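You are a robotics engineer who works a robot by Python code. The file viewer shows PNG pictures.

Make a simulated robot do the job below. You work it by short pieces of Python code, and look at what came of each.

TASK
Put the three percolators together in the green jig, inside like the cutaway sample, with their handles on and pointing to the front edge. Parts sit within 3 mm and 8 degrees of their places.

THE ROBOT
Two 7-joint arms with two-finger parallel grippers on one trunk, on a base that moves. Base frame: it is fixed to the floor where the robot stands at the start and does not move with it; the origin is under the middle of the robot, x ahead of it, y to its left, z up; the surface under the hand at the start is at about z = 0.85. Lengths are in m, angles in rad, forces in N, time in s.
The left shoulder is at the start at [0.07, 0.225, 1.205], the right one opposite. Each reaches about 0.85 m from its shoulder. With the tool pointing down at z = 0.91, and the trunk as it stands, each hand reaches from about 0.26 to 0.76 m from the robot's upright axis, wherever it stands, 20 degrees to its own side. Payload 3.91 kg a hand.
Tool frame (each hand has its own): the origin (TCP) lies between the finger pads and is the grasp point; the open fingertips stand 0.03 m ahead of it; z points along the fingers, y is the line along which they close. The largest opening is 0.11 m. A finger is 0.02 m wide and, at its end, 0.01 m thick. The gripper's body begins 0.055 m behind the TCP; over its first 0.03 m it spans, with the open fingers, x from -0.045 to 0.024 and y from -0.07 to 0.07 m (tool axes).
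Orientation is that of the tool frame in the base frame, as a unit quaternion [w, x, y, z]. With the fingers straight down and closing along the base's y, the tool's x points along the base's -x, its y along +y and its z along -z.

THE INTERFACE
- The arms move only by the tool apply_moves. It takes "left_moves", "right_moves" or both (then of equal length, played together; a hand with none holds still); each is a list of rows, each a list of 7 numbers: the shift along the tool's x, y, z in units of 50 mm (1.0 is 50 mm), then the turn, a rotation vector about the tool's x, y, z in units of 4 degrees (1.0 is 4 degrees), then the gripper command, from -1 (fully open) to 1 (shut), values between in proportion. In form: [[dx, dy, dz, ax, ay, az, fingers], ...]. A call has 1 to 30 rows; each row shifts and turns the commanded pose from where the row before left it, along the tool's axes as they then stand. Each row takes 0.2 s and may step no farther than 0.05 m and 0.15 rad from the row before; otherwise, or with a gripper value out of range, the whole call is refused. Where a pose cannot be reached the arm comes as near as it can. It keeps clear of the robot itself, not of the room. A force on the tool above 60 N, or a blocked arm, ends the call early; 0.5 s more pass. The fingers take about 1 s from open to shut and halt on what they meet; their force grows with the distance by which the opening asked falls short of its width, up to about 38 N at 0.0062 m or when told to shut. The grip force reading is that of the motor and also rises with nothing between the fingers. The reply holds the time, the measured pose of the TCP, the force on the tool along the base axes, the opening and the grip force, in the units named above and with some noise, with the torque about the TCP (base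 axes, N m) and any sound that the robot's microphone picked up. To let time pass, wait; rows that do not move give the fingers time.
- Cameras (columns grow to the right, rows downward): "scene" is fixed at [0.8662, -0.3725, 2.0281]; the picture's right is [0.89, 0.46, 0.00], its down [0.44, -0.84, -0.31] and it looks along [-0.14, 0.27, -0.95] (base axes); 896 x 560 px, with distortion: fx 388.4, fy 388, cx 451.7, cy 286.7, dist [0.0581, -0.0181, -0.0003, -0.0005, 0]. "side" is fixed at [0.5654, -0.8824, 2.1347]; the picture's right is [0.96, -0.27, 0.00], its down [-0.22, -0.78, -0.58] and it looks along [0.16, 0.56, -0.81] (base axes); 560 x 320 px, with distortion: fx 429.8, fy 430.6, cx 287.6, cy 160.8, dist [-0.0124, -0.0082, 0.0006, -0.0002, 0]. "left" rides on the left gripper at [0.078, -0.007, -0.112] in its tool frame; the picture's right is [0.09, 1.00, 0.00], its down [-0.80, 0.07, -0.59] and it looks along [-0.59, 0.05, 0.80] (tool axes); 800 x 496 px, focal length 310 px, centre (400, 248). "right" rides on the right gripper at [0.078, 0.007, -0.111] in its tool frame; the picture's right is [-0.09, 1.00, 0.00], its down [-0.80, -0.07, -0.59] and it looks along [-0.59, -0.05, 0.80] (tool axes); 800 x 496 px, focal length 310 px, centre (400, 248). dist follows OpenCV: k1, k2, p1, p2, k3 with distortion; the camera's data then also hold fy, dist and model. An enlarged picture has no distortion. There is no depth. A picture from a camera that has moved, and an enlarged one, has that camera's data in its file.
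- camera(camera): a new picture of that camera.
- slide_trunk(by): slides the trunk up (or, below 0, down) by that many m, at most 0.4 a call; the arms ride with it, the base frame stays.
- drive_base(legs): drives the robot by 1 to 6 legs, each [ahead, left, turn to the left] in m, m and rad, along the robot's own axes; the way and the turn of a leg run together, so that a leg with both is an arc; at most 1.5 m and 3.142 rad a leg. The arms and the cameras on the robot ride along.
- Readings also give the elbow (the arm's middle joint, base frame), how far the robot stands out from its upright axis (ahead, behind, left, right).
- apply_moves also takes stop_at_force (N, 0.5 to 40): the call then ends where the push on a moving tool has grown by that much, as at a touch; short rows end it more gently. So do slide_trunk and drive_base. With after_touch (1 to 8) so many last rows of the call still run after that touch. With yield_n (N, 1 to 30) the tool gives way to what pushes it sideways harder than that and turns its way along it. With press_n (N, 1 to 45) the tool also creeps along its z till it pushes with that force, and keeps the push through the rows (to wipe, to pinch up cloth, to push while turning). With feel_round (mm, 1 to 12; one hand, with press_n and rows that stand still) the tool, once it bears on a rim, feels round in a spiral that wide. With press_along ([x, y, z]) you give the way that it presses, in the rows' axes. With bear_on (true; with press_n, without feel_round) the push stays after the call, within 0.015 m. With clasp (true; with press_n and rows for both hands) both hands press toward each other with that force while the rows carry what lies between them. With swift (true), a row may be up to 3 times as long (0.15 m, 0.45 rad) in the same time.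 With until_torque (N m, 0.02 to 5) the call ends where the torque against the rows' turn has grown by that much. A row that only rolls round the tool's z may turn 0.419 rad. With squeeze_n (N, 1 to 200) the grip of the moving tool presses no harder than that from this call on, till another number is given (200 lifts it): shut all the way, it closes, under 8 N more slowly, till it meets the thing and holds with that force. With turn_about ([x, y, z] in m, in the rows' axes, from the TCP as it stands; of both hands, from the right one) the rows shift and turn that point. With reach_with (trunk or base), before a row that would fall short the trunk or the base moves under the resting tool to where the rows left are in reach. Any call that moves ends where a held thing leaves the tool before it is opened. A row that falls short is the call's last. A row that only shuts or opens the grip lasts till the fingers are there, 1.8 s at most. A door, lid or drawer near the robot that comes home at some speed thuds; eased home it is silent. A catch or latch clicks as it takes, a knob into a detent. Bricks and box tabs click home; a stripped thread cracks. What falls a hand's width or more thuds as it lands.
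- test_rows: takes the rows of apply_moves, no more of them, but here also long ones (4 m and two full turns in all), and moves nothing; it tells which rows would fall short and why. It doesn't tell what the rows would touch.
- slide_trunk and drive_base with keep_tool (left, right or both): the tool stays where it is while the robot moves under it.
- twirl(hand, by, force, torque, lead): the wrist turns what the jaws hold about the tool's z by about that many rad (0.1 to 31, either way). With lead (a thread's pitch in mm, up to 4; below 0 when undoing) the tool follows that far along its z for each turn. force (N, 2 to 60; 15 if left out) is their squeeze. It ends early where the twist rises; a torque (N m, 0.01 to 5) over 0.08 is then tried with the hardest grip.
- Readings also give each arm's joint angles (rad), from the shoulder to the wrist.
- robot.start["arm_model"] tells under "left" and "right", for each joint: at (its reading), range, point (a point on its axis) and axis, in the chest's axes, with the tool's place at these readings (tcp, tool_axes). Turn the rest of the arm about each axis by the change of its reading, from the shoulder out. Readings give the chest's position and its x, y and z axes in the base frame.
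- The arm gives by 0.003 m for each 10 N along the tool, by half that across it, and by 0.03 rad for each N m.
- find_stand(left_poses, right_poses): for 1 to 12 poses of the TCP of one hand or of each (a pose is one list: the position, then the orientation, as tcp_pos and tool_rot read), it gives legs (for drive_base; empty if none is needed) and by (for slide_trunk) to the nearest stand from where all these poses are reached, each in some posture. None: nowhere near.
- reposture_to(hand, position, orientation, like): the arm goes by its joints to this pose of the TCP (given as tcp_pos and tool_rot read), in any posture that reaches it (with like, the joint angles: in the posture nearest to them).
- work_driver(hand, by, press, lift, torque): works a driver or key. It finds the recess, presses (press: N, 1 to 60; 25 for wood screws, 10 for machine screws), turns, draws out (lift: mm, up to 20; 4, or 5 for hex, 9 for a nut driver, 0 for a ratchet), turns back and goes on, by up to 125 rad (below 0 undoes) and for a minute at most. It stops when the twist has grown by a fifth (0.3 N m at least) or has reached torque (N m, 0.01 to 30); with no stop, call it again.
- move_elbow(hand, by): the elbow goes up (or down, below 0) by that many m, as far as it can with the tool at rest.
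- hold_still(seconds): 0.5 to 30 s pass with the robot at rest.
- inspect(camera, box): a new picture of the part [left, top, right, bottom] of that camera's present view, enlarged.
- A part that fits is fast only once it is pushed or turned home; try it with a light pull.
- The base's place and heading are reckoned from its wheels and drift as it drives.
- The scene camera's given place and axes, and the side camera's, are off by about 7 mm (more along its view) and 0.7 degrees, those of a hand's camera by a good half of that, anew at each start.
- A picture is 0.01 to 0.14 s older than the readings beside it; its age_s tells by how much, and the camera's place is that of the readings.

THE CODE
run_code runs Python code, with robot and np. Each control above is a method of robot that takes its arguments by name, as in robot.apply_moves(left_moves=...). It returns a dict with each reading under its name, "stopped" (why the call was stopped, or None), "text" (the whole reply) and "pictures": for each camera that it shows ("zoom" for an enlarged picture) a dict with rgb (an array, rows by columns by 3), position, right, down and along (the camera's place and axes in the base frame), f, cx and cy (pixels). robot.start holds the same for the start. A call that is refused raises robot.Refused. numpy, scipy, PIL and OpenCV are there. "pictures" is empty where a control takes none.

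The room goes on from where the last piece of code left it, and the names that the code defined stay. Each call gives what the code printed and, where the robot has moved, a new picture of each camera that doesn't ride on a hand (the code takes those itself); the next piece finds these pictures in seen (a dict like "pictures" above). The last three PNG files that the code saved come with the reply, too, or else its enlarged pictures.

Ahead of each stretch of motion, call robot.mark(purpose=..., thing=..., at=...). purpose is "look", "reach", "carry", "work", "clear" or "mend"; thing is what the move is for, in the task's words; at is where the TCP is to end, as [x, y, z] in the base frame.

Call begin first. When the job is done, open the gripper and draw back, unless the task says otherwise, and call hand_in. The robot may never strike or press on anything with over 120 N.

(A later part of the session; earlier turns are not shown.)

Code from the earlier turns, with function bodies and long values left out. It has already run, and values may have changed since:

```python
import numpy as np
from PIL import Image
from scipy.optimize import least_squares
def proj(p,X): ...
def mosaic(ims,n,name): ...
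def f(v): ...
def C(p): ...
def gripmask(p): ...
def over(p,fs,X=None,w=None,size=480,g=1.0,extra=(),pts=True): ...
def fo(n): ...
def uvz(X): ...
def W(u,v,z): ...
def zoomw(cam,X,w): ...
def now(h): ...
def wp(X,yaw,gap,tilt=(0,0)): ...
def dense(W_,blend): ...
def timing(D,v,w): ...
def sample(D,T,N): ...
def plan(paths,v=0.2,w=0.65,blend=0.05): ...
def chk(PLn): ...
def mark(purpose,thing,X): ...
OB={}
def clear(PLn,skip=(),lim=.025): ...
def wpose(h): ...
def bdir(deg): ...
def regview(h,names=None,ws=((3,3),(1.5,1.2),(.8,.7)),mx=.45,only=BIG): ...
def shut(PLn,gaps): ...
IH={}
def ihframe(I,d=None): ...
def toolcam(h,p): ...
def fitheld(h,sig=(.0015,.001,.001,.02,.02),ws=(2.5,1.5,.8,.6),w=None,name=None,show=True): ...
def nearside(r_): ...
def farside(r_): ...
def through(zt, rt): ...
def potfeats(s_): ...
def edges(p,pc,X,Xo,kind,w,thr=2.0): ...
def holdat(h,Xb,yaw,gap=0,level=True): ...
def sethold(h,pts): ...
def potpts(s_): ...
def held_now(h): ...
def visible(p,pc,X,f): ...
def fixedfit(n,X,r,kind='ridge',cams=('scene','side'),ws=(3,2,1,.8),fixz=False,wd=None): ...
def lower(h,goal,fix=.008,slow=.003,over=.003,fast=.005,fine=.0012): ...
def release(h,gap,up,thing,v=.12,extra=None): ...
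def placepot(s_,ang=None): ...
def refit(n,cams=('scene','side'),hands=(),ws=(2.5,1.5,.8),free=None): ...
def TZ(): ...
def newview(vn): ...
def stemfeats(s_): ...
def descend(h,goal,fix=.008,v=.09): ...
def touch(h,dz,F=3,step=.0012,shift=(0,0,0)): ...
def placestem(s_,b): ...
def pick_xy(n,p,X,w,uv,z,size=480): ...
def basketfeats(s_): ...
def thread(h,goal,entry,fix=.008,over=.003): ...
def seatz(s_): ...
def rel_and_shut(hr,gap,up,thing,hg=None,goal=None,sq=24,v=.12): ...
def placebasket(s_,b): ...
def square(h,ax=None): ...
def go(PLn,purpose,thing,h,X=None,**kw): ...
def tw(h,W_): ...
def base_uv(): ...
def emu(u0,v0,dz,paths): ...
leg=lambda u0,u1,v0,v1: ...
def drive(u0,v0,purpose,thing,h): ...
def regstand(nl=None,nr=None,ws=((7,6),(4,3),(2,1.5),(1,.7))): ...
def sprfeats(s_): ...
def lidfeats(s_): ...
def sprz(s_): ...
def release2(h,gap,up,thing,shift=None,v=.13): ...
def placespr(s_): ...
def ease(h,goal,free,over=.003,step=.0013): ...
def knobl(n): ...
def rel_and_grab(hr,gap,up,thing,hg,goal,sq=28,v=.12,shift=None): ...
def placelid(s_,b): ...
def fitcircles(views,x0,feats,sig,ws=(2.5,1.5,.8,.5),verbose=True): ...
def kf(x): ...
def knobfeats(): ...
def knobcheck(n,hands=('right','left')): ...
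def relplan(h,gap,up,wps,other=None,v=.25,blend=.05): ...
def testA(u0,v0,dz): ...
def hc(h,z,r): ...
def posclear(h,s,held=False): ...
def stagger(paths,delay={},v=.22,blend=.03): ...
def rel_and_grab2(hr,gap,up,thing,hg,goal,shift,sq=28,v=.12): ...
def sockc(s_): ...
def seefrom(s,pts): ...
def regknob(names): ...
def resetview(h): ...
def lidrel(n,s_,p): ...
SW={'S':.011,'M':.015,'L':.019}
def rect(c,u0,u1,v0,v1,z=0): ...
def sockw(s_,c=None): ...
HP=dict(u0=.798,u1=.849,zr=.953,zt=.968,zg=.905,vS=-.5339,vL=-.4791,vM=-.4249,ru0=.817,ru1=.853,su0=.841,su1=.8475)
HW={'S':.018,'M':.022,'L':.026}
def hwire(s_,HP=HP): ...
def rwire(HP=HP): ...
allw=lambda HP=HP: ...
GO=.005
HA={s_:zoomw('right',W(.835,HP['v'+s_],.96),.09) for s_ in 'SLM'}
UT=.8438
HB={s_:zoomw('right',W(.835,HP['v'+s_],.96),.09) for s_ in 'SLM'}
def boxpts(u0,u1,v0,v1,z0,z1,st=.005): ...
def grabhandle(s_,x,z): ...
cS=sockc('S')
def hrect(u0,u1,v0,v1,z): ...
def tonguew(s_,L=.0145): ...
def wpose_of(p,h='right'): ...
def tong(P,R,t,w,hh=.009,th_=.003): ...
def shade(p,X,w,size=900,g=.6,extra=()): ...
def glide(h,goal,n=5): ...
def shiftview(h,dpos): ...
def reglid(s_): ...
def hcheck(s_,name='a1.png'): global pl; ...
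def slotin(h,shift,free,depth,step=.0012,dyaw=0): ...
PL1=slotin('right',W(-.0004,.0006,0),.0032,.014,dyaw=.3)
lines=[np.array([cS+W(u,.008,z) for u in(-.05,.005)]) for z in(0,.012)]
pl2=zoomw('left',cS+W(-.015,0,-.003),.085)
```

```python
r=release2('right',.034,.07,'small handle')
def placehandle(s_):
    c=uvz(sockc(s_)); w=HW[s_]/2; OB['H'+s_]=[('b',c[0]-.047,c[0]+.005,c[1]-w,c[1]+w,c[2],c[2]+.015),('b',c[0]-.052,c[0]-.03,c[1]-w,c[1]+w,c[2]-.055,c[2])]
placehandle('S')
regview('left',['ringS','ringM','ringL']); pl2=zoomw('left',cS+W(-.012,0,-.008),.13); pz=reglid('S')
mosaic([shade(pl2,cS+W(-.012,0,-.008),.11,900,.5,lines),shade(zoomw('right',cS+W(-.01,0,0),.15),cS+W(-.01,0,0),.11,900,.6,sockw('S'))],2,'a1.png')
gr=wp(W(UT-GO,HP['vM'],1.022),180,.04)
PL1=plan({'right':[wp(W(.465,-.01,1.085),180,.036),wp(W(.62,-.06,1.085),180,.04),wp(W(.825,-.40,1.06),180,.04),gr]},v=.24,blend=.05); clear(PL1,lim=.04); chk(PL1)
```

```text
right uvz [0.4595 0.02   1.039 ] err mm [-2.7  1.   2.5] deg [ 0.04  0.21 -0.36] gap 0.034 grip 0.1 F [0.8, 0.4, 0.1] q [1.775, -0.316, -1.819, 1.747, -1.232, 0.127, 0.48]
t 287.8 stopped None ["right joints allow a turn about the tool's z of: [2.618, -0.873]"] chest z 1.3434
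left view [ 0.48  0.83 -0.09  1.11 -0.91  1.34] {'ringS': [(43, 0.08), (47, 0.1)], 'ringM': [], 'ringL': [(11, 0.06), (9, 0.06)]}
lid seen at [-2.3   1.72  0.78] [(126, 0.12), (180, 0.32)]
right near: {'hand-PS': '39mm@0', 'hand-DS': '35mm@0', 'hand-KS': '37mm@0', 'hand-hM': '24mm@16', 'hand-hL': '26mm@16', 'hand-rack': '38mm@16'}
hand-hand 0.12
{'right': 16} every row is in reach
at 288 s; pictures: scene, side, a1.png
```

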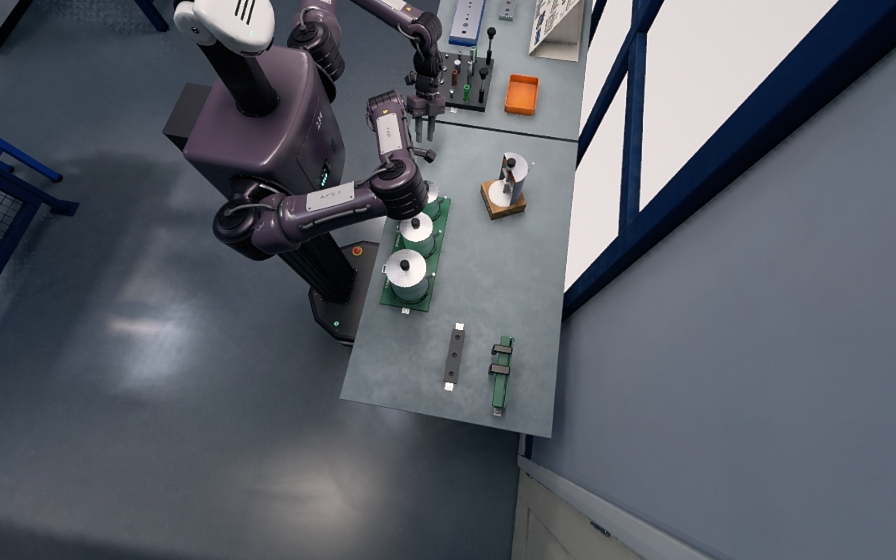

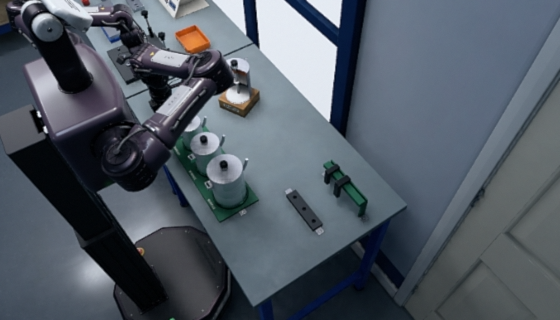

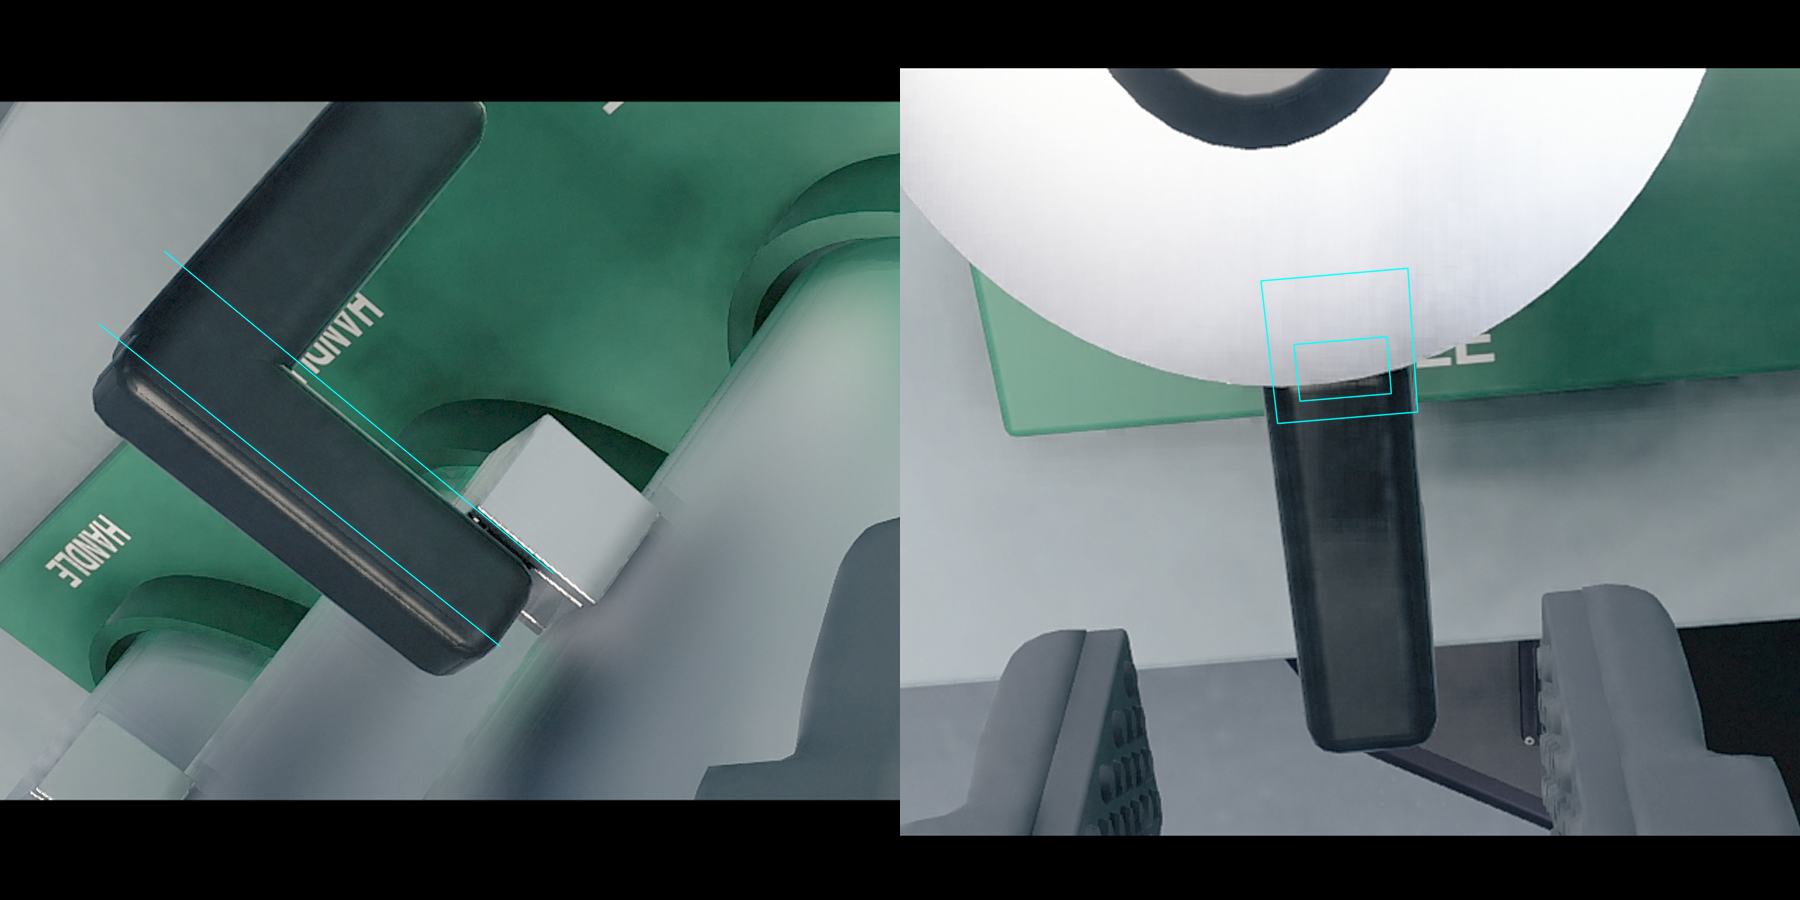

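```python
r=go(PL1,'reach','middle handle','right')
HW.update(S=.0165,M=.0205,L=.0245)
HA2={s_:zoomw('right',W(.835,HP['v'+s_],.96),.09) for s_ in 'LM'}
allw=lambda HP=HP:sum([hwire(s_,HP) for s_ in 'ML'],[])+rwire(HP)
mosaic([over(HA2[s_],[],W(.835,HP['v'+s_],.96),.06,900,.55,extra=allw()) for s_ in 'ML'],2,'a1.png')
Image.fromarray(robot.camera(camera='right')['pictures']['right']['rgb']).save('a2.png')
```

```text
right uvz [ 0.8362 -0.4231  1.0207] err mm [-2.6  1.8 -1.3] deg [-0.14 -0.2   0.1 ] gap 0.0398 grip 0.0 F [-0.5, -0.1, 0.8] q [1.71, 0.375, -2.286, 0.82, -1.14, 0.538, -1.058]
t 292.0 stopped None ["right joints allow a turn about the tool's z of: [4.363, -2.094]"] chest z 1.3388
at 292 s; pictures: scene, side, a1.png, a2.png
```

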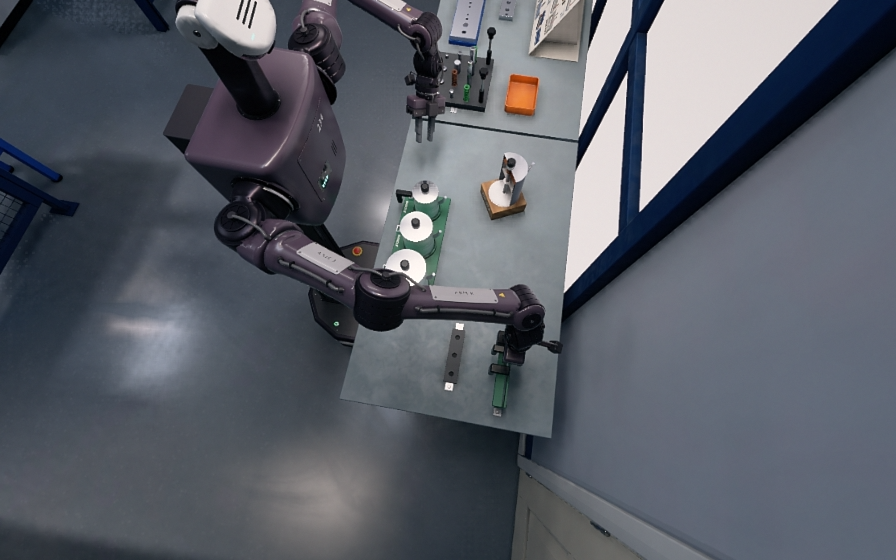

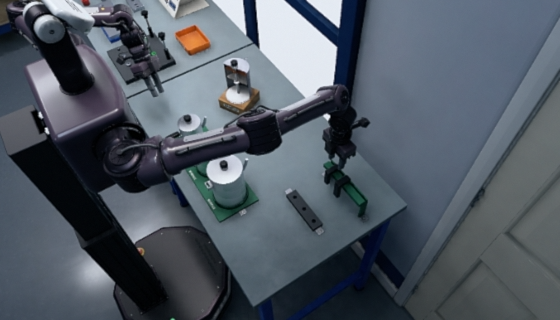

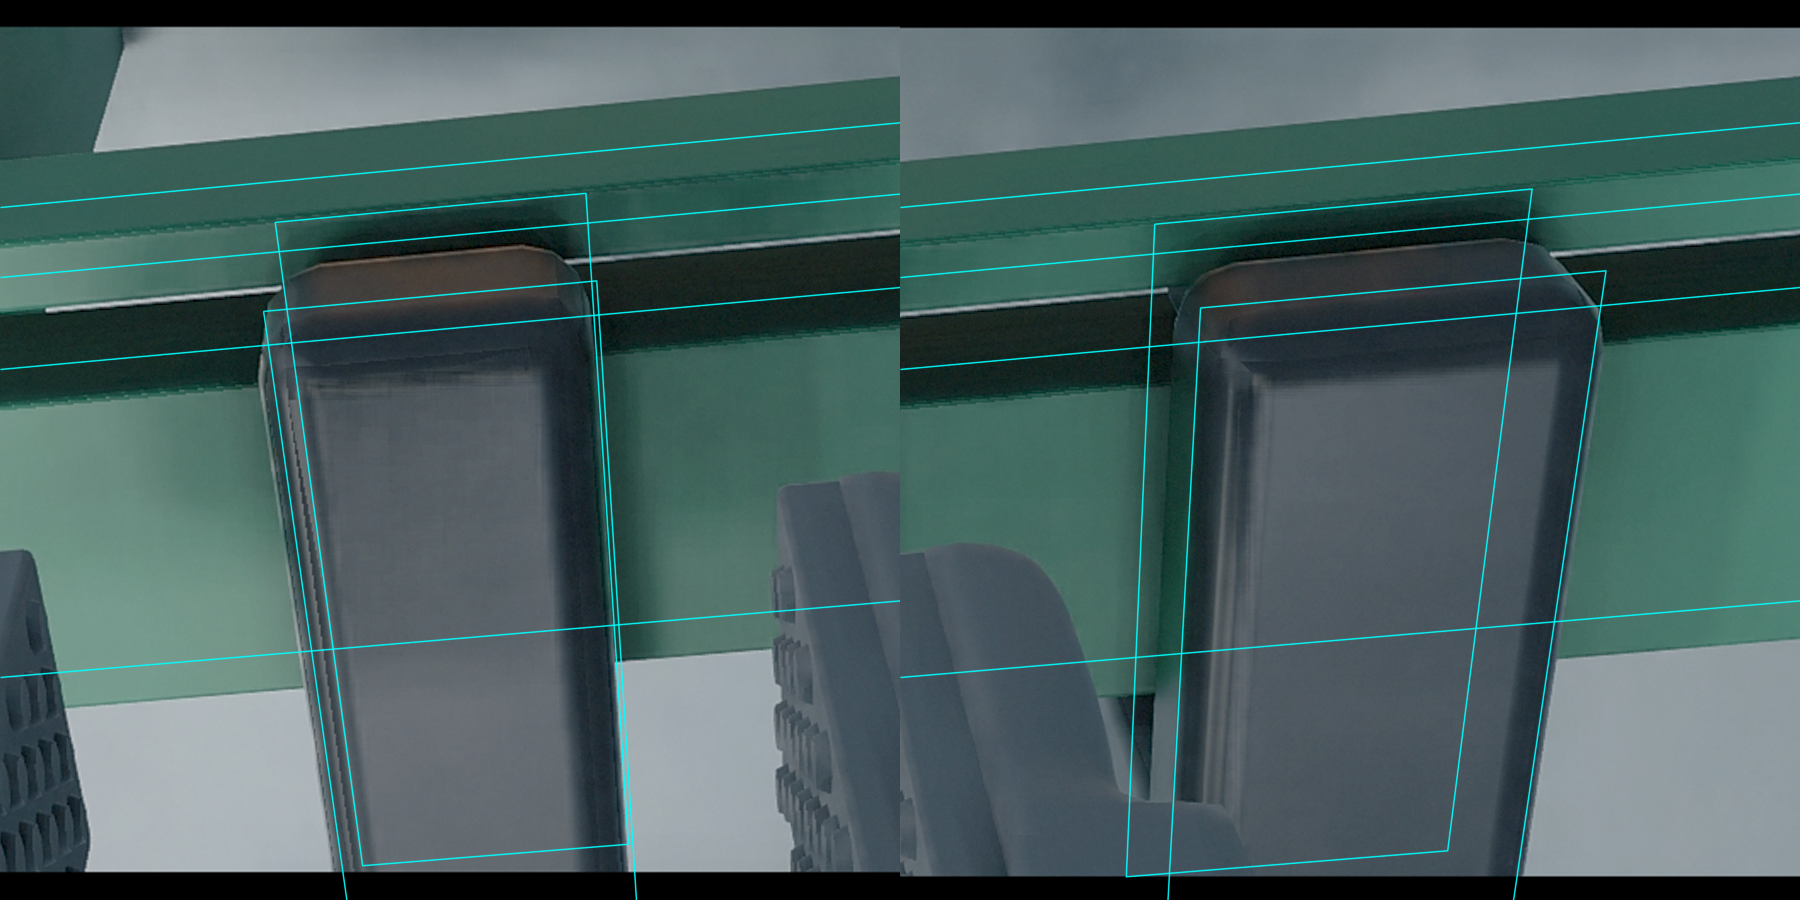

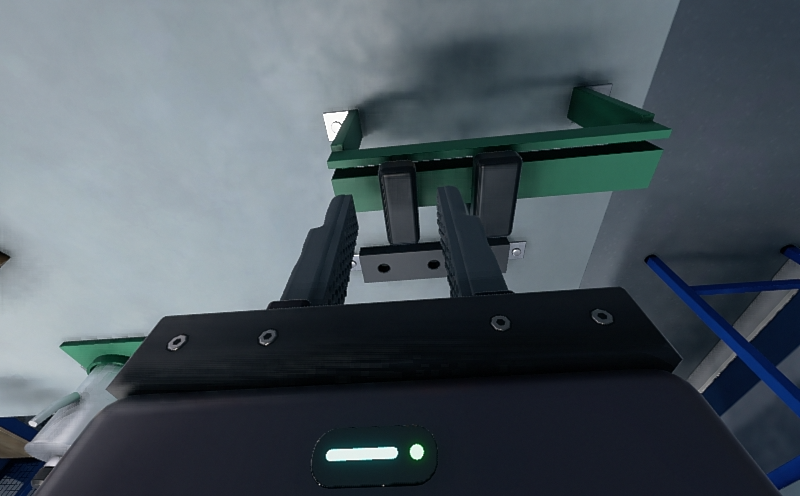

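```python
def rackfit(p,x0,free,lines,ws=(4,2.5,1.5,.8,.5),show=None):
    """x: du,dv,dz,yaw, ru0,su0,su1,ru1,v0,v1"""
    pc=C(p); m=gripmask(p); x=np.array(x0,float); free=np.array(free)
    def pts(x,off=0):
        du,dv,dz,ya,ru0,su0,su1,ru1,v0,v1=x; vs=np.r_[np.linspace(v0+.003,-.548,10),np.linspace(-.52,-.497,8),np.linspace(-.46,-.441,7),np.linspace(-.408,v1-.003,8)]; us=np.linspace(ru0+.002,su0-.002,16)
        L=[np.c_[np.full(len(vs),u+off),vs] for u in(ru0,su0,ru1)]+[np.c_[us,np.full(16,v+off)] for v in(v0,v1)]
        return [np.array([W(u+du-ya*(v+.48),v+dv+ya*(u-.835),.953+dz) for u,v in l]) for l in L]
    for w_ in ws:
        E=[]
        for X,Xo,k in zip(pts(x),pts(x,.001),lines):
            dd=(X.mean(0)-pc['position'])@pc['along']; e,n_,ok=edges(p,pc,X,Xo,k,max(1.5,w_/1000/dd*p['f']),1.0)
            u=np.clip(np.round(proj(pc,X)).astype(int),0,[m.shape[1]-1,m.shape[0]-1]); ok&=~m[u[:,1],u[:,0]]; E.append((ok,e,n_))
        def f(y,raw=False):
            xx=x.copy(); xx[free]=y; rr=[((proj(pc,X)-e)*n_).sum(1)[ok] for X,(ok,e,n_) in zip(pts(xx),E)]
            if raw: return rr
            s=max(.6,2*w_); q=np.concatenate(rr); return np.r_[np.sign(q)*s*np.sqrt(np.log1p((q/s)**2)),(y-np.array(x0)[free])/np.where(free==3,.02,.02)]
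        x[free]=least_squares(f,x[free],x_scale=1e-3).x
    print((x[:4]*1e3).round(2),x[4:].round(4),[(len(q),round(float(np.median(np.abs(q))),2)) for q in f(x[free],True) if len(q)])
    if show is not None: show.append(shade(p,W(.835,-.48,.955),.21,900,.55,[np.array(X) for X in pts(x)])[250:650])
    return x
KN=['any','bin','any','any','any']; sh_=[]
# rail plane in the first grasp view: 30.3 mm under the TCP
xb=rackfit(HB['all'],[0,0,.0032,0,.8170,.8406,.847,.8517,-.574,-.384],[3,4,5,7,8,9],KN,show=sh_)
xa=rackfit(HA['all'],np.r_[0,0,0,0,xb[4:]],[0,1,2,3],KN,show=sh_)
HA2['all']=zoomw('right',W(.835,-.48,.95),.24)
xn=rackfit(HA2['all'],np.r_[-.0025,0,0,0,xb[4:]],[0,1,2,3],KN,show=sh_)
mosaic(sh_,2,'a1.png')
```

```text
[ 0.    0.    3.2  -0.68] [ 0.8167  0.8401  0.847   0.851  -0.5739 -0.3855] [(11, 0.17), (17, 0.19), (31, 0.14), (16, 0.07), (16, 0.08)]
[1.73 0.22 2.83 1.01] [ 0.8167  0.8401  0.847   0.851  -0.5739 -0.3855] [(18, 0.13), (32, 0.19), (32, 0.17), (3, 0.04), (16, 0.05)]
[-0.03  0.85  4.69  0.6 ] [ 0.8167  0.8401  0.847   0.851  -0.5739 -0.3855] [(17, 0.18), (33, 0.09), (33, 0.28), (15, 0.16), (2, 0.06)]
at 292 s; pictures: a1.png
```

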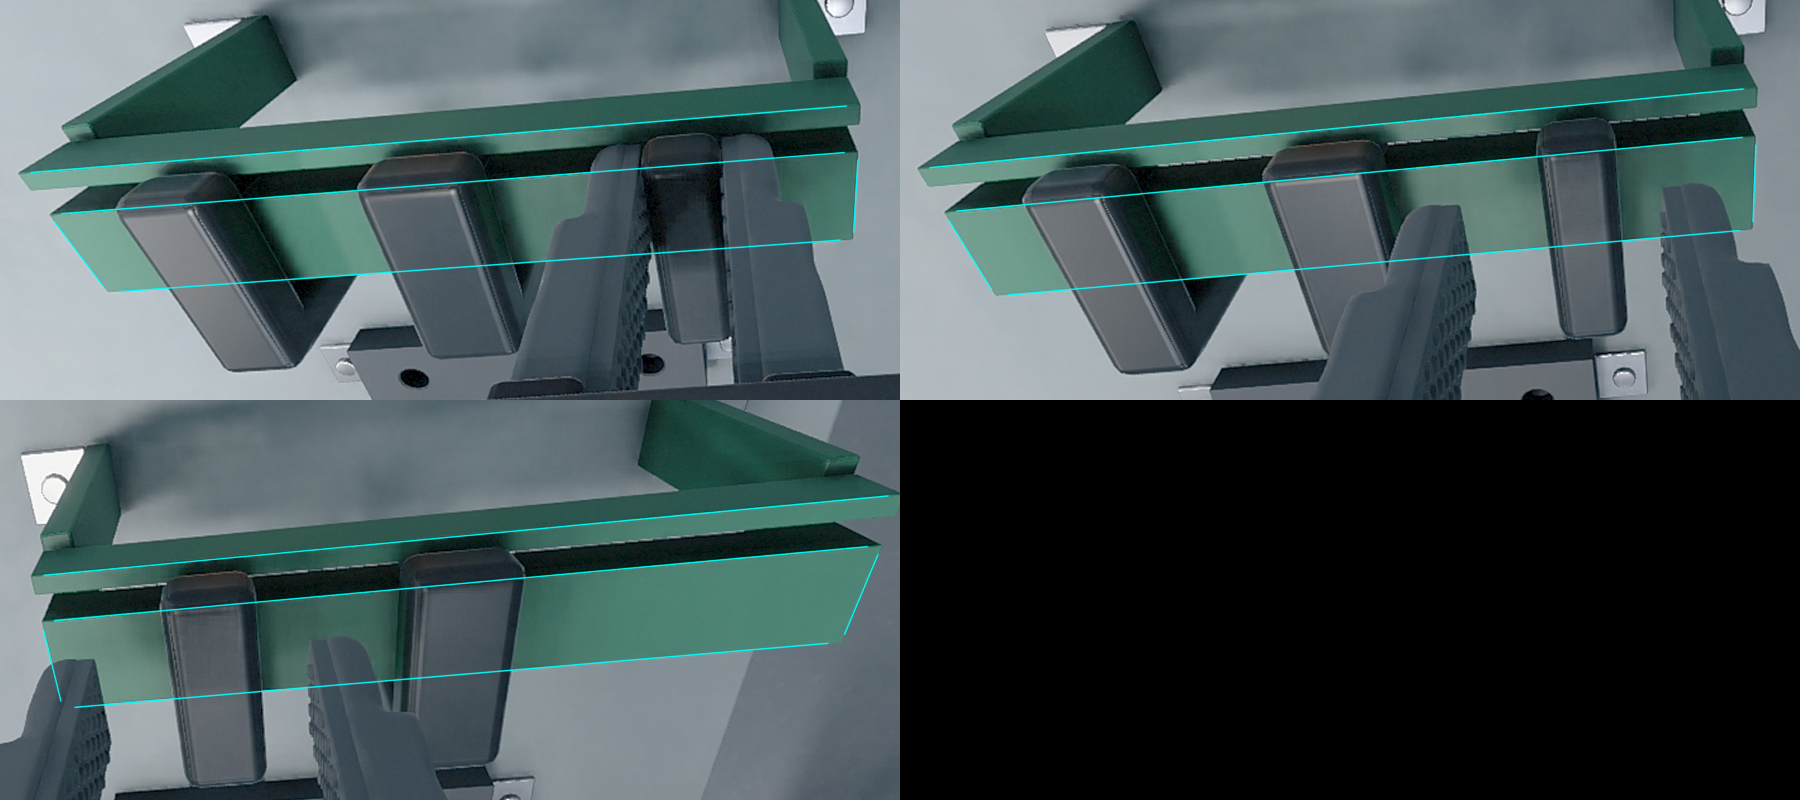

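```python
gr=wp(W(.8370,-.4245,.9892),180,.04)
PL1=shut(descend('right',gr,fix=.012,v=.09),{'right':0})
r=go(PL1,'reach','middle handle','right',squeeze_n=36)
sh_=[]; HB2=zoomw('right',W(.835,-.48,.95),.26); xg=rackfit(HB2,np.r_[0,0,.004,0,xb[4:]],[0,1,2,3],KN,show=sh_)
P,R=wpose('right'); t=R.T@(W(.8435+xg[0],uvz(P)[1],.953+xg[2])-P); print('slot top in tool',(t*1e3).round(1))
mosaic(sh_,1,'a1.png'); mosaic([shade(zoomw('right',W(.835,HP['vM'],.96),.09),W(.835,HP['vM'],.96),.06,800,.55)],1,'a2.png')
```

```text
right uvz [ 0.8372 -0.425   0.9869] err mm [ 0.2 -0.5 -2.3] deg [-0.01  0.36  0.26] gap 0.0201 grip 37.8 F [0.2, -0.4, 1.1] q [1.59, 0.367, -2.175, 0.71, -1.159, 0.459, -1.14]
t 294.5 stopped None ["right joints allow a turn about the tool's z of: [4.712, -2.094]"] chest z 1.343
[0.58 0.94 2.34 2.89] [ 0.8167  0.8401  0.847   0.851  -0.5739 -0.3855] [(18, 0.29), (21, 0.11), (33, 0.17), (16, 0.1), (10, 0.06)]
slot top in tool [ 6.9  0.2 31.6]
at 295 s; pictures: scene, side, a1.png, a2.png
```

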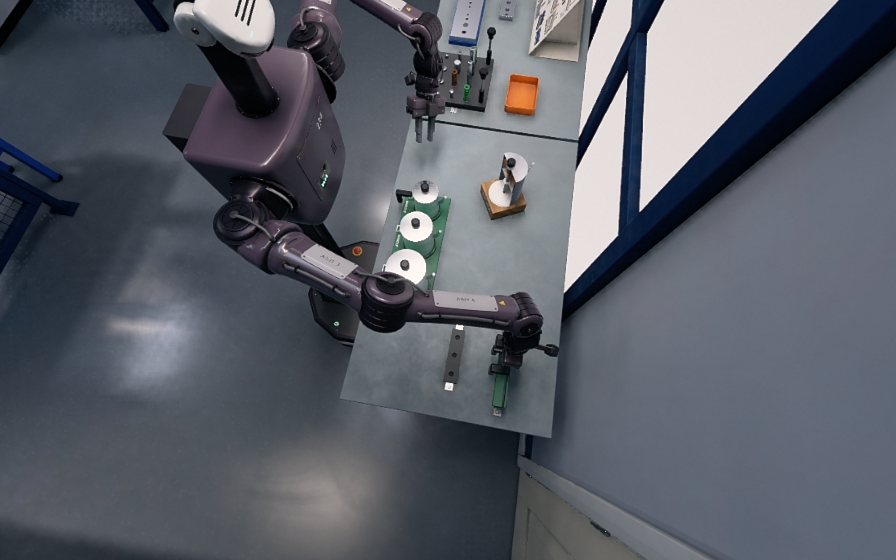

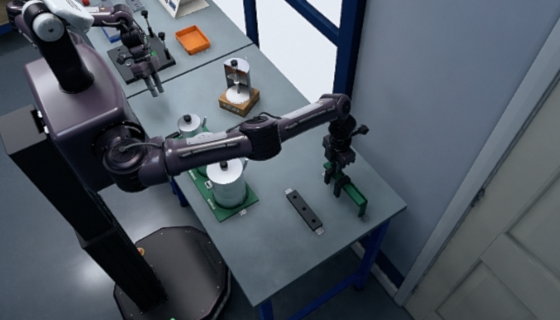

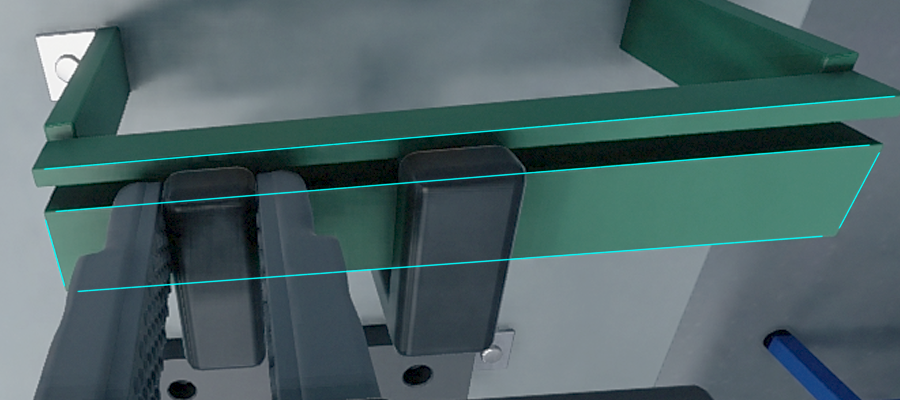

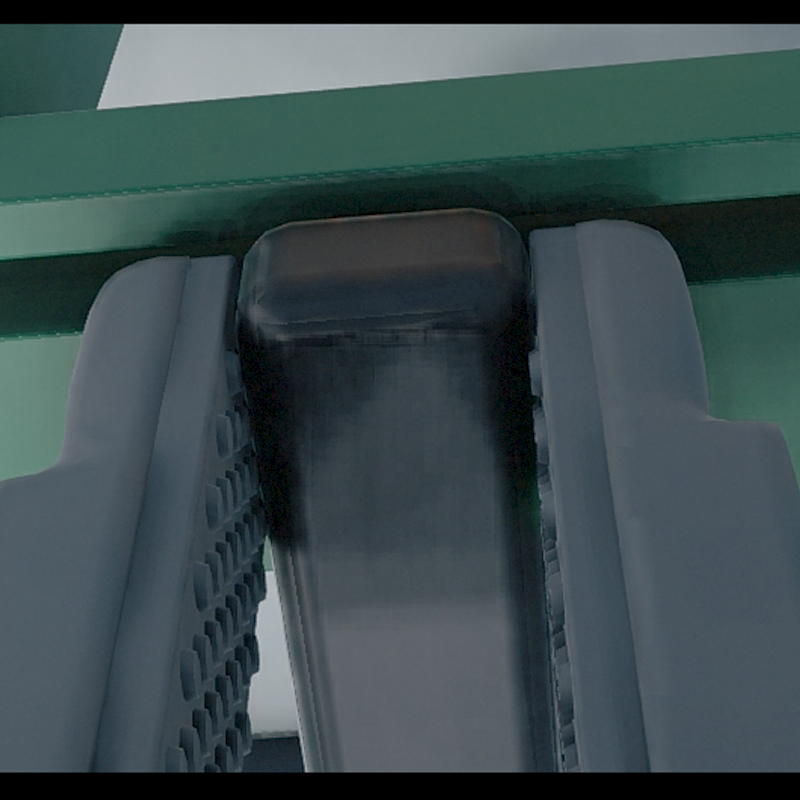

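```python
def grabhandle(s_,x,z):
    IH['right']=dict(n='h'+s_,o=np.array([x,-.00015,z]),A=np.diag([1.,-1,-1]),feats=[],d=np.zeros(5)); OB.pop('h'+s_,None); w=HW[s_]/2
    sethold('right',np.vstack([boxpts(-.047,.005,-w,w,.013,.027),boxpts(-.053,-.031,-w,w,-.045,.013),boxpts(-.003,.003,-SW[s_]/2,SW[s_]/2,0,.013)]))
grabhandle('M',.0055,.0443); cM=sockc('M')
def liftplan(h,up,wps,v=.22,blend=.035):
    s0=now(h); pre=np.tile(s0,(3,1)); pre[:,2]+=up*np.array([.15,.5,1.]); Dn=dense([pre[-1],pre[-1]+np.r_[0,0,.02,0,0,0,0]]+list(wps),blend); T=timing(Dn,v,.65); N=int(np.ceil(T[-1]/.2+2.5))
    return {h:np.vstack([pre,sample(Dn,T,N)])}
r0=now('right'); gr=holdat('right',cM+W(-.004,0,.011),180,level=False); print(uvz(gr[:3]))
PL1=plan({'right':[r0+np.r_[0,0,.06,0,0,0,0],wp(W(.67,-.195,1.125),180,0),wp(W(.445,-.165,1.125),180,0),wp(W(.446,-.111,1.05),180,0),gr]},v=.22,blend=.03); clear(PL1,lim=.03); chk(PL1)
print([tuple(float(t) for t in uvz(s[:3]).round(3)) for s in PL1['right']])
```

```text
[ 0.4494 -0.1109  1.0115]
right near: {'hand-rack': '3mm@0', 'hand-hL': '26mm@0', 'held-rack': '-11mm@0', 'held-DL': '22mm@12', 'held-PL': '27mm@12', 'held-DM': '9mm@19', 'hand-DM': '10mm@19', 'held-PM': '11mm@19', 'hand-PM': '12mm@19'}
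hand-hand 0.233
{'right': 19} every row is in reach
[(0.837, -0.425, 0.997), (0.836, -0.424, 1.029), (0.819, -0.4, 1.055), (0.796, -0.368, 1.066), (0.772, -0.335, 1.077), (0.748, -0.303, 1.088), (0.725, -0.27, 1.1), (0.701, -0.237, 1.111), (0.676, -0.206, 1.121), (0.638, -0.191, 1.125), (0.596, -0.185, 1.125), (0.555, -0.18, 1.125), (0.513, -0.174, 1.125), (0.472, -0.169, 1.125), (0.446, -0.15, 1.105), (0.446, -0.126, 1.071), (0.447, -0.112, 1.039), (0.449, -0.111, 1.018), (0.449, -0.111, 1.012)]
at 295 s; pictures: scene, side
```

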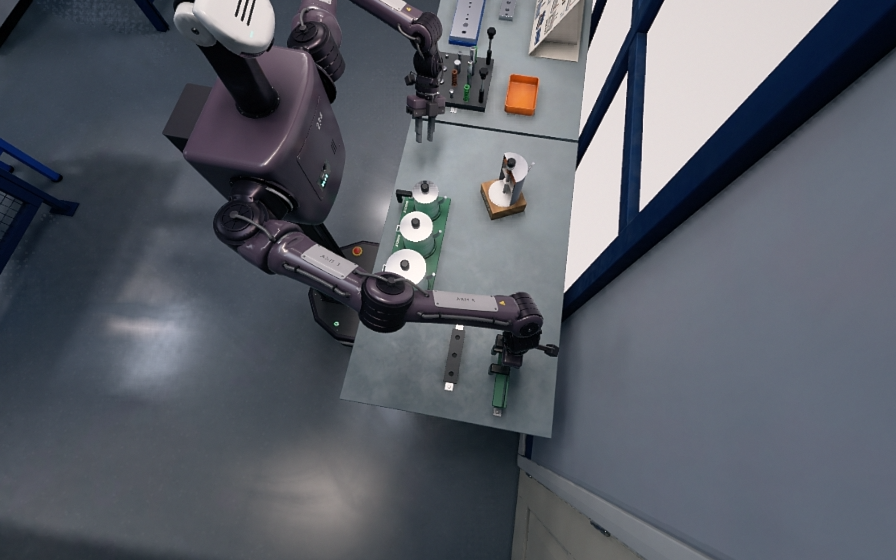

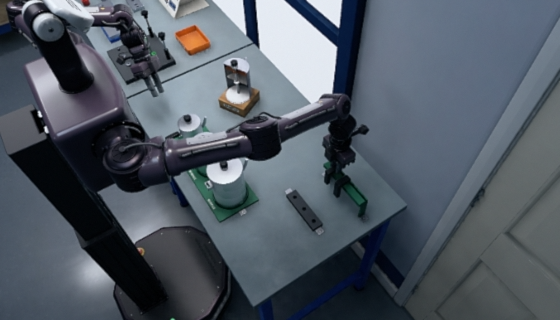

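```python
r=go(PL1,'carry','middle handle','right')
hcheck('M')
mosaic([over(zoomw('right',sockc('L'),.08),fo('DL')[:1],sockc('L'),.05,700,.7,extra=sockw('L')),over(zoomw('right',sockc('S')+W(-.02,0,.01),.12),fo('DS')[:1],sockc('S')+W(-.02,0,.01),.1,700,.6,extra=sockw('S'))],2,'a2.png')
```

```text
right uvz [ 0.4483 -0.1124  1.0101] err mm [-1.2 -1.5 -1.4] deg [ 0.   -0.01 -0.16] gap 0.0201 grip 38.0 F [0.2, -1.3, -0.7] q [1.789, 0.024, -1.974, 2.18, -1.122, -0.044, 0.525]
t 298.7 stopped None ["right joints allow a turn about the tool's z of: [2.443, -3.665]"] chest z 1.3423
left view [ 0.41  0.85 -0.15  1.21 -0.84  1.36] {'ringS': [(43, 0.08), (47, 0.08)], 'ringM': [], 'ringL': [(10, 0.11)]}
lid seen at [-0.96 -0.1   1.13] [(102, 0.17), (180, 0.57)]
tip off [-4.08 -1.45  8.48] axis [-0.0026  0.001   1.    ] yaw 180.0
at 299 s; pictures: scene, side, a1.png, a2.png
```

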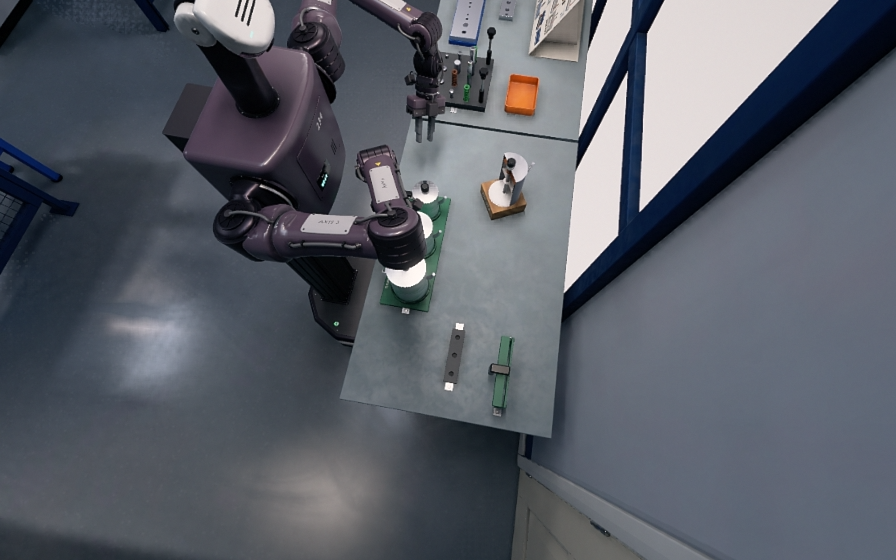

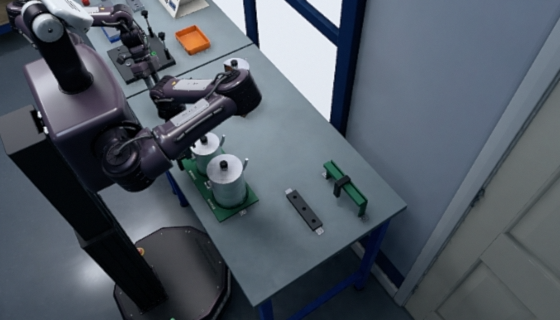

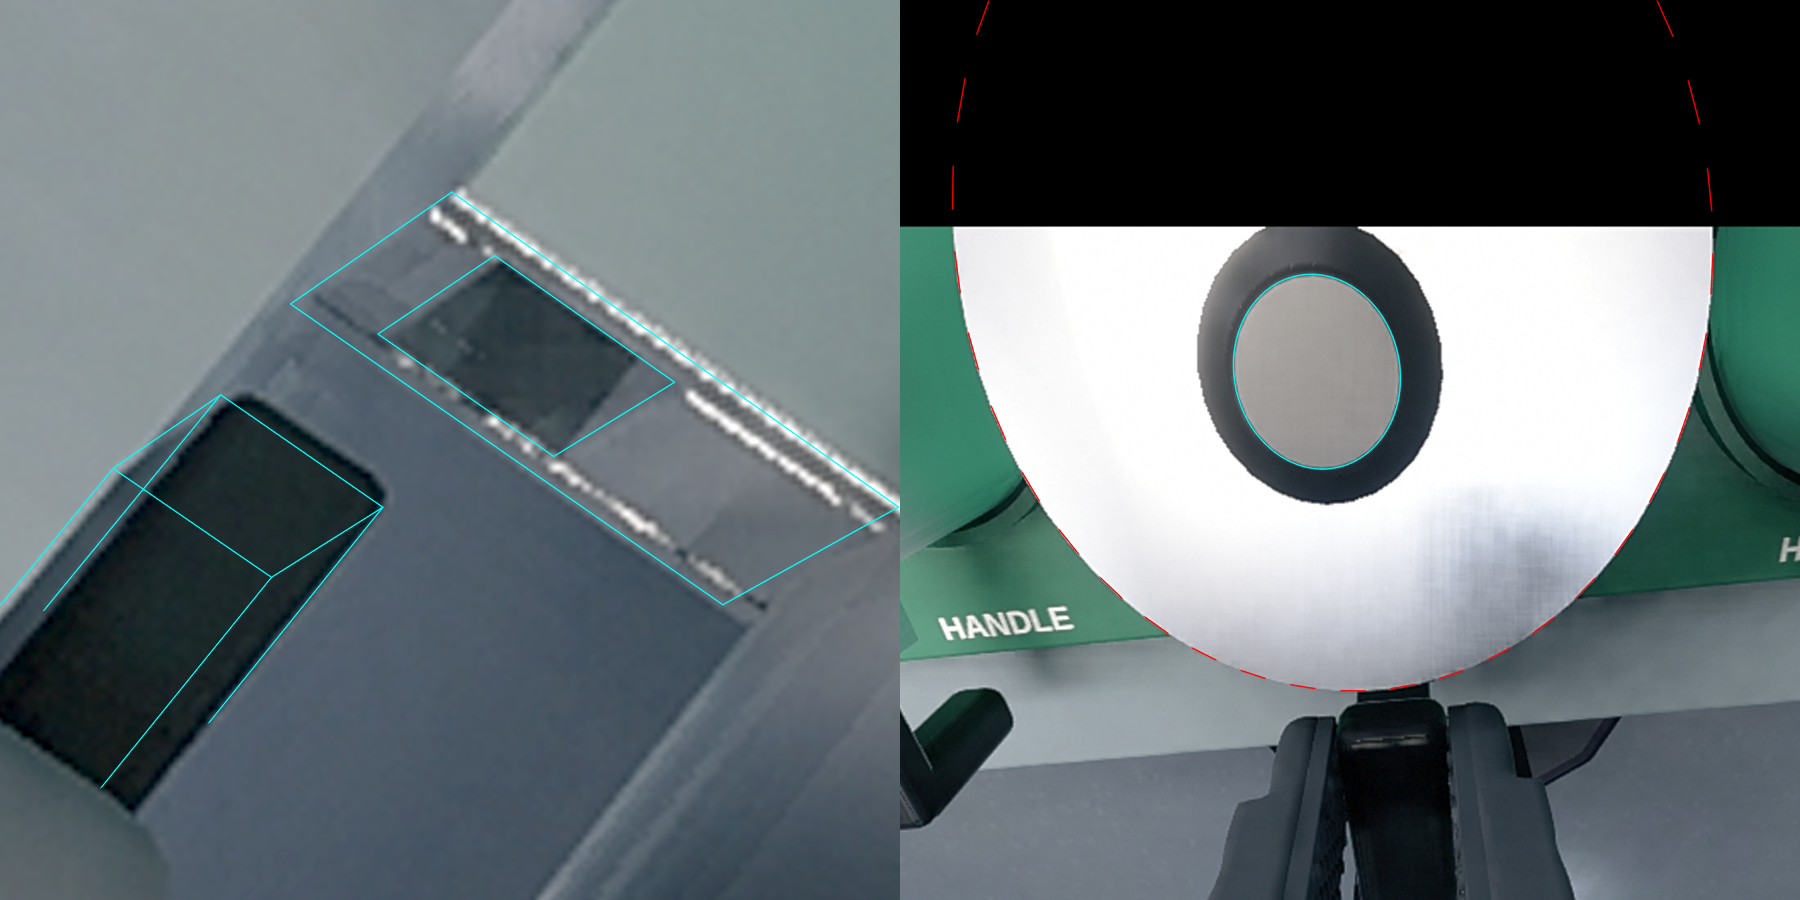

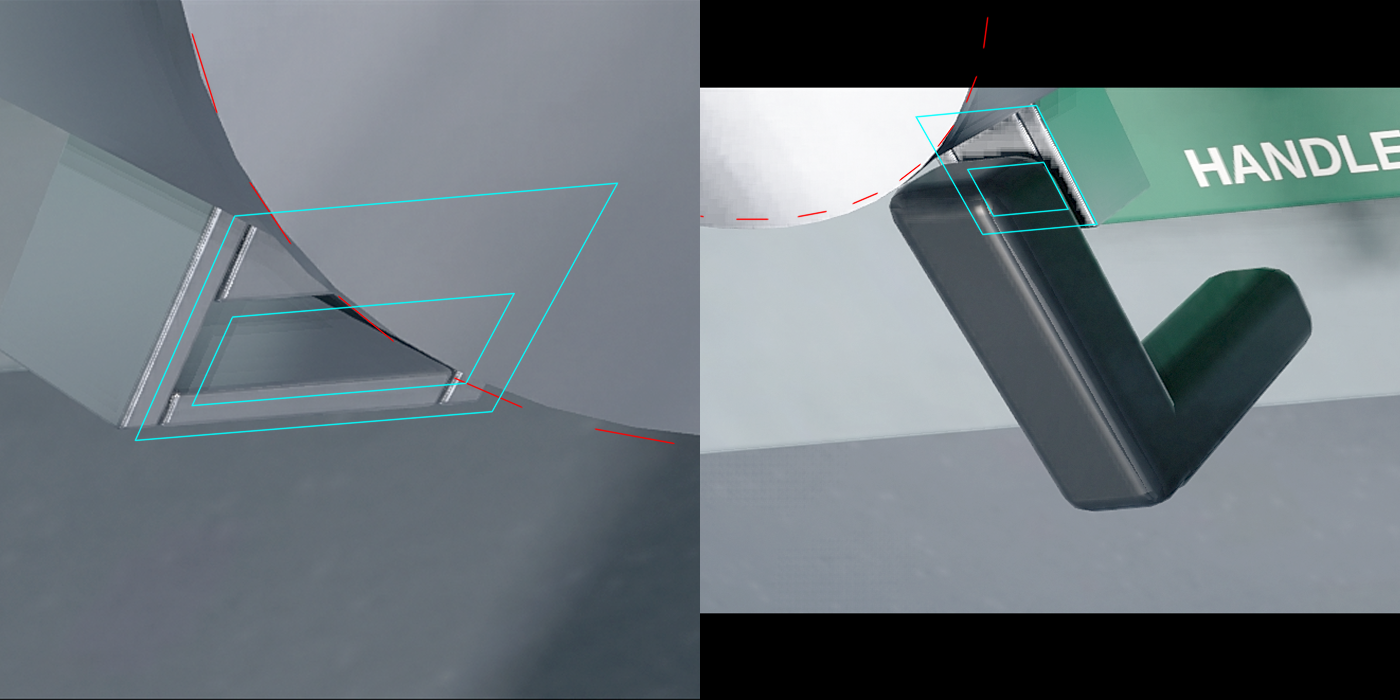

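```python
IH['right']['o']=np.array([.0055,-.00015,.0446])
gr=holdat('right',cM+W(.0001,-.0001,.003),180.15)
r=go(glide('right',gr),'carry','middle handle','right')
hcheck('M')
```

```text
right uvz [ 0.453  -0.1099  1.0039] err mm [-0.5  1.1  0.1] deg [ 0.37 -0.02 -0.12] gap 0.0201 grip 37.8 F [-0.3, -0.8, -1.4] q [1.778, 0.021, -1.991, 2.155, -1.112, -0.049, 0.494]
t 300.4 stopped None ["right joints allow a turn about the tool's z of: [2.618, -3.665]"] chest z 1.3423
left view [ 0.45  0.78 -0.28  1.06 -0.82  1.18] {'ringS': [(43, 0.09), (47, 0.09)], 'ringM': [], 'ringL': [(8, 0.1)]}
lid seen at [-1.1   1.05  0.86] [(87, 0.13), (180, 0.54)]
tip off [ 0.75 -0.03  2.21] axis [-0.0019  0.0011  1.    ] yaw 180.52
at 300 s; pictures: scene, side, a1.png
```

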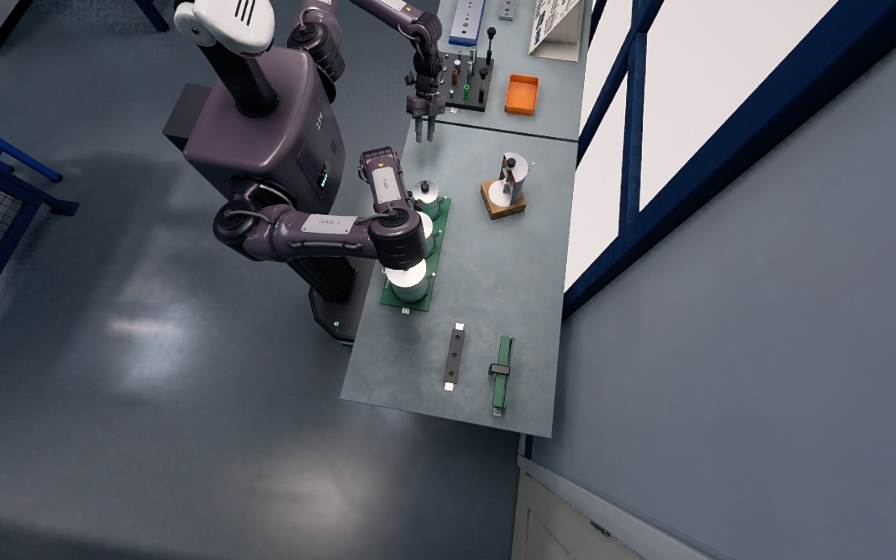

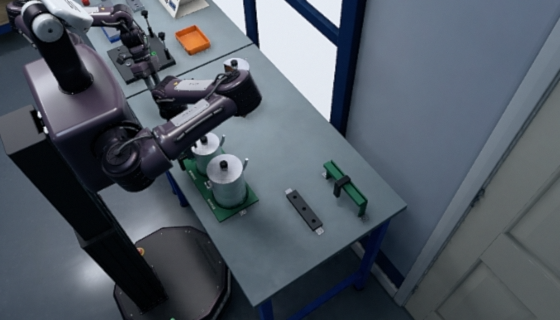

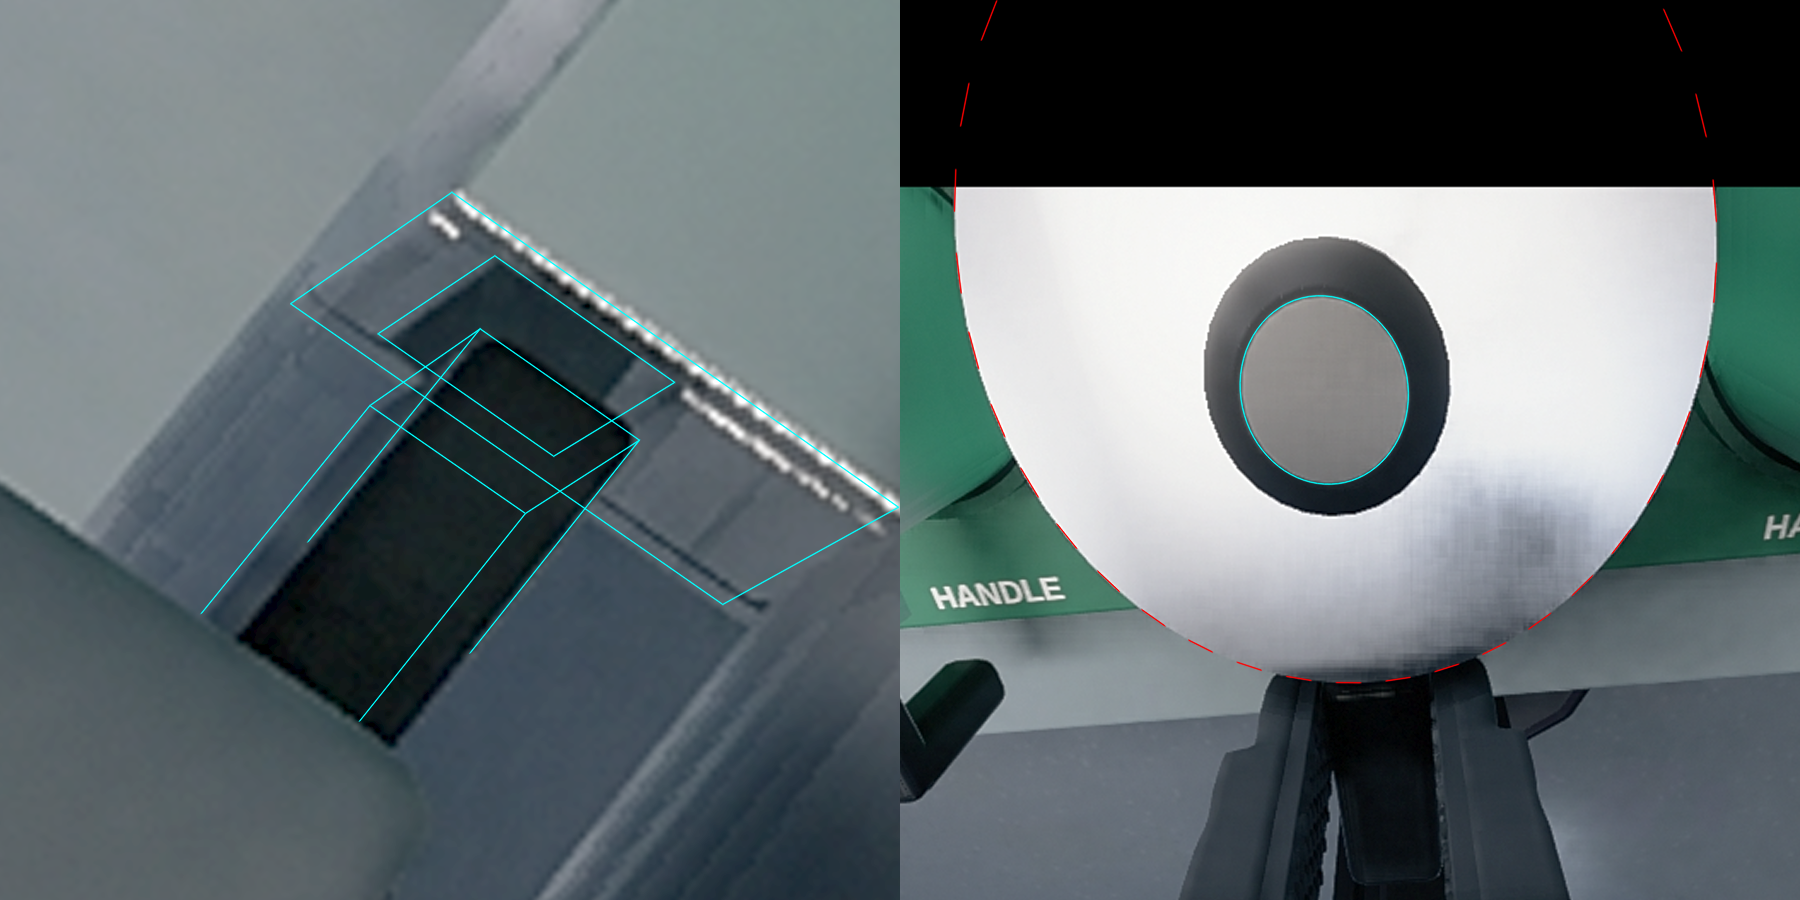

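```python
PL1=slotin('right',W(-.0005,-.0001,0),.0023,.020,step=.0013,dyaw=-.2); print(len(PL1['right']))
r=go(PL1,'work','middle handle','right',X=now('right')-np.r_[0,0,.015,0,0,0,0],stop_at_force=15)
hcheck('M')
linesM=[np.array([cM+W(u,.010,z) for u in(-.05,.005)]) for z in(0,.012)]
mosaic([shade(zoomw('left',cM+W(-.015,0,-.003),.085),cM+W(-.015,0,-.003),.07,900,.45,linesM)],1,'a2.png')
```

```text
19
right uvz [ 0.4539 -0.1093  0.9897] err mm [0.3 1.7 9.1] deg [-0.38  0.1   0.26] gap 0.0201 grip 38.2 F [0.4, -0.4, 1.7] q [1.744, 0.014, -2.025, 2.131, -1.093, -0.084, 0.482]
t 304.8 stopped stopped in row 19 (right hand): the force on the tool changed by as much as was asked; the commanded pose now lies on the row's line, as far along as the tool got ["right joints allow a turn about the tool's z of: [2.618, -3.491]", 'heard: snap', "stopped in row 19 (right hand): the force on the tool changed by as much as was asked; the commanded pose now lies on the row's line, as far along as the tool got"] chest z 1.3421
left view [ 0.63  0.86 -0.15  1.08 -0.92  1.13] {'ringS': [(43, 0.1), (47, 0.08)], 'ringM': [], 'ringL': [(8, 0.06)]}
lid seen at [0.26 1.46 1.84] [(83, 0.17), (180, 0.58)]
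tip off [  0.15   0.23 -12.97] axis [ 0.0019 -0.0019  1.    ] yaw 179.93
at 305 s; pictures: scene, side, a1.png, a2.png
```

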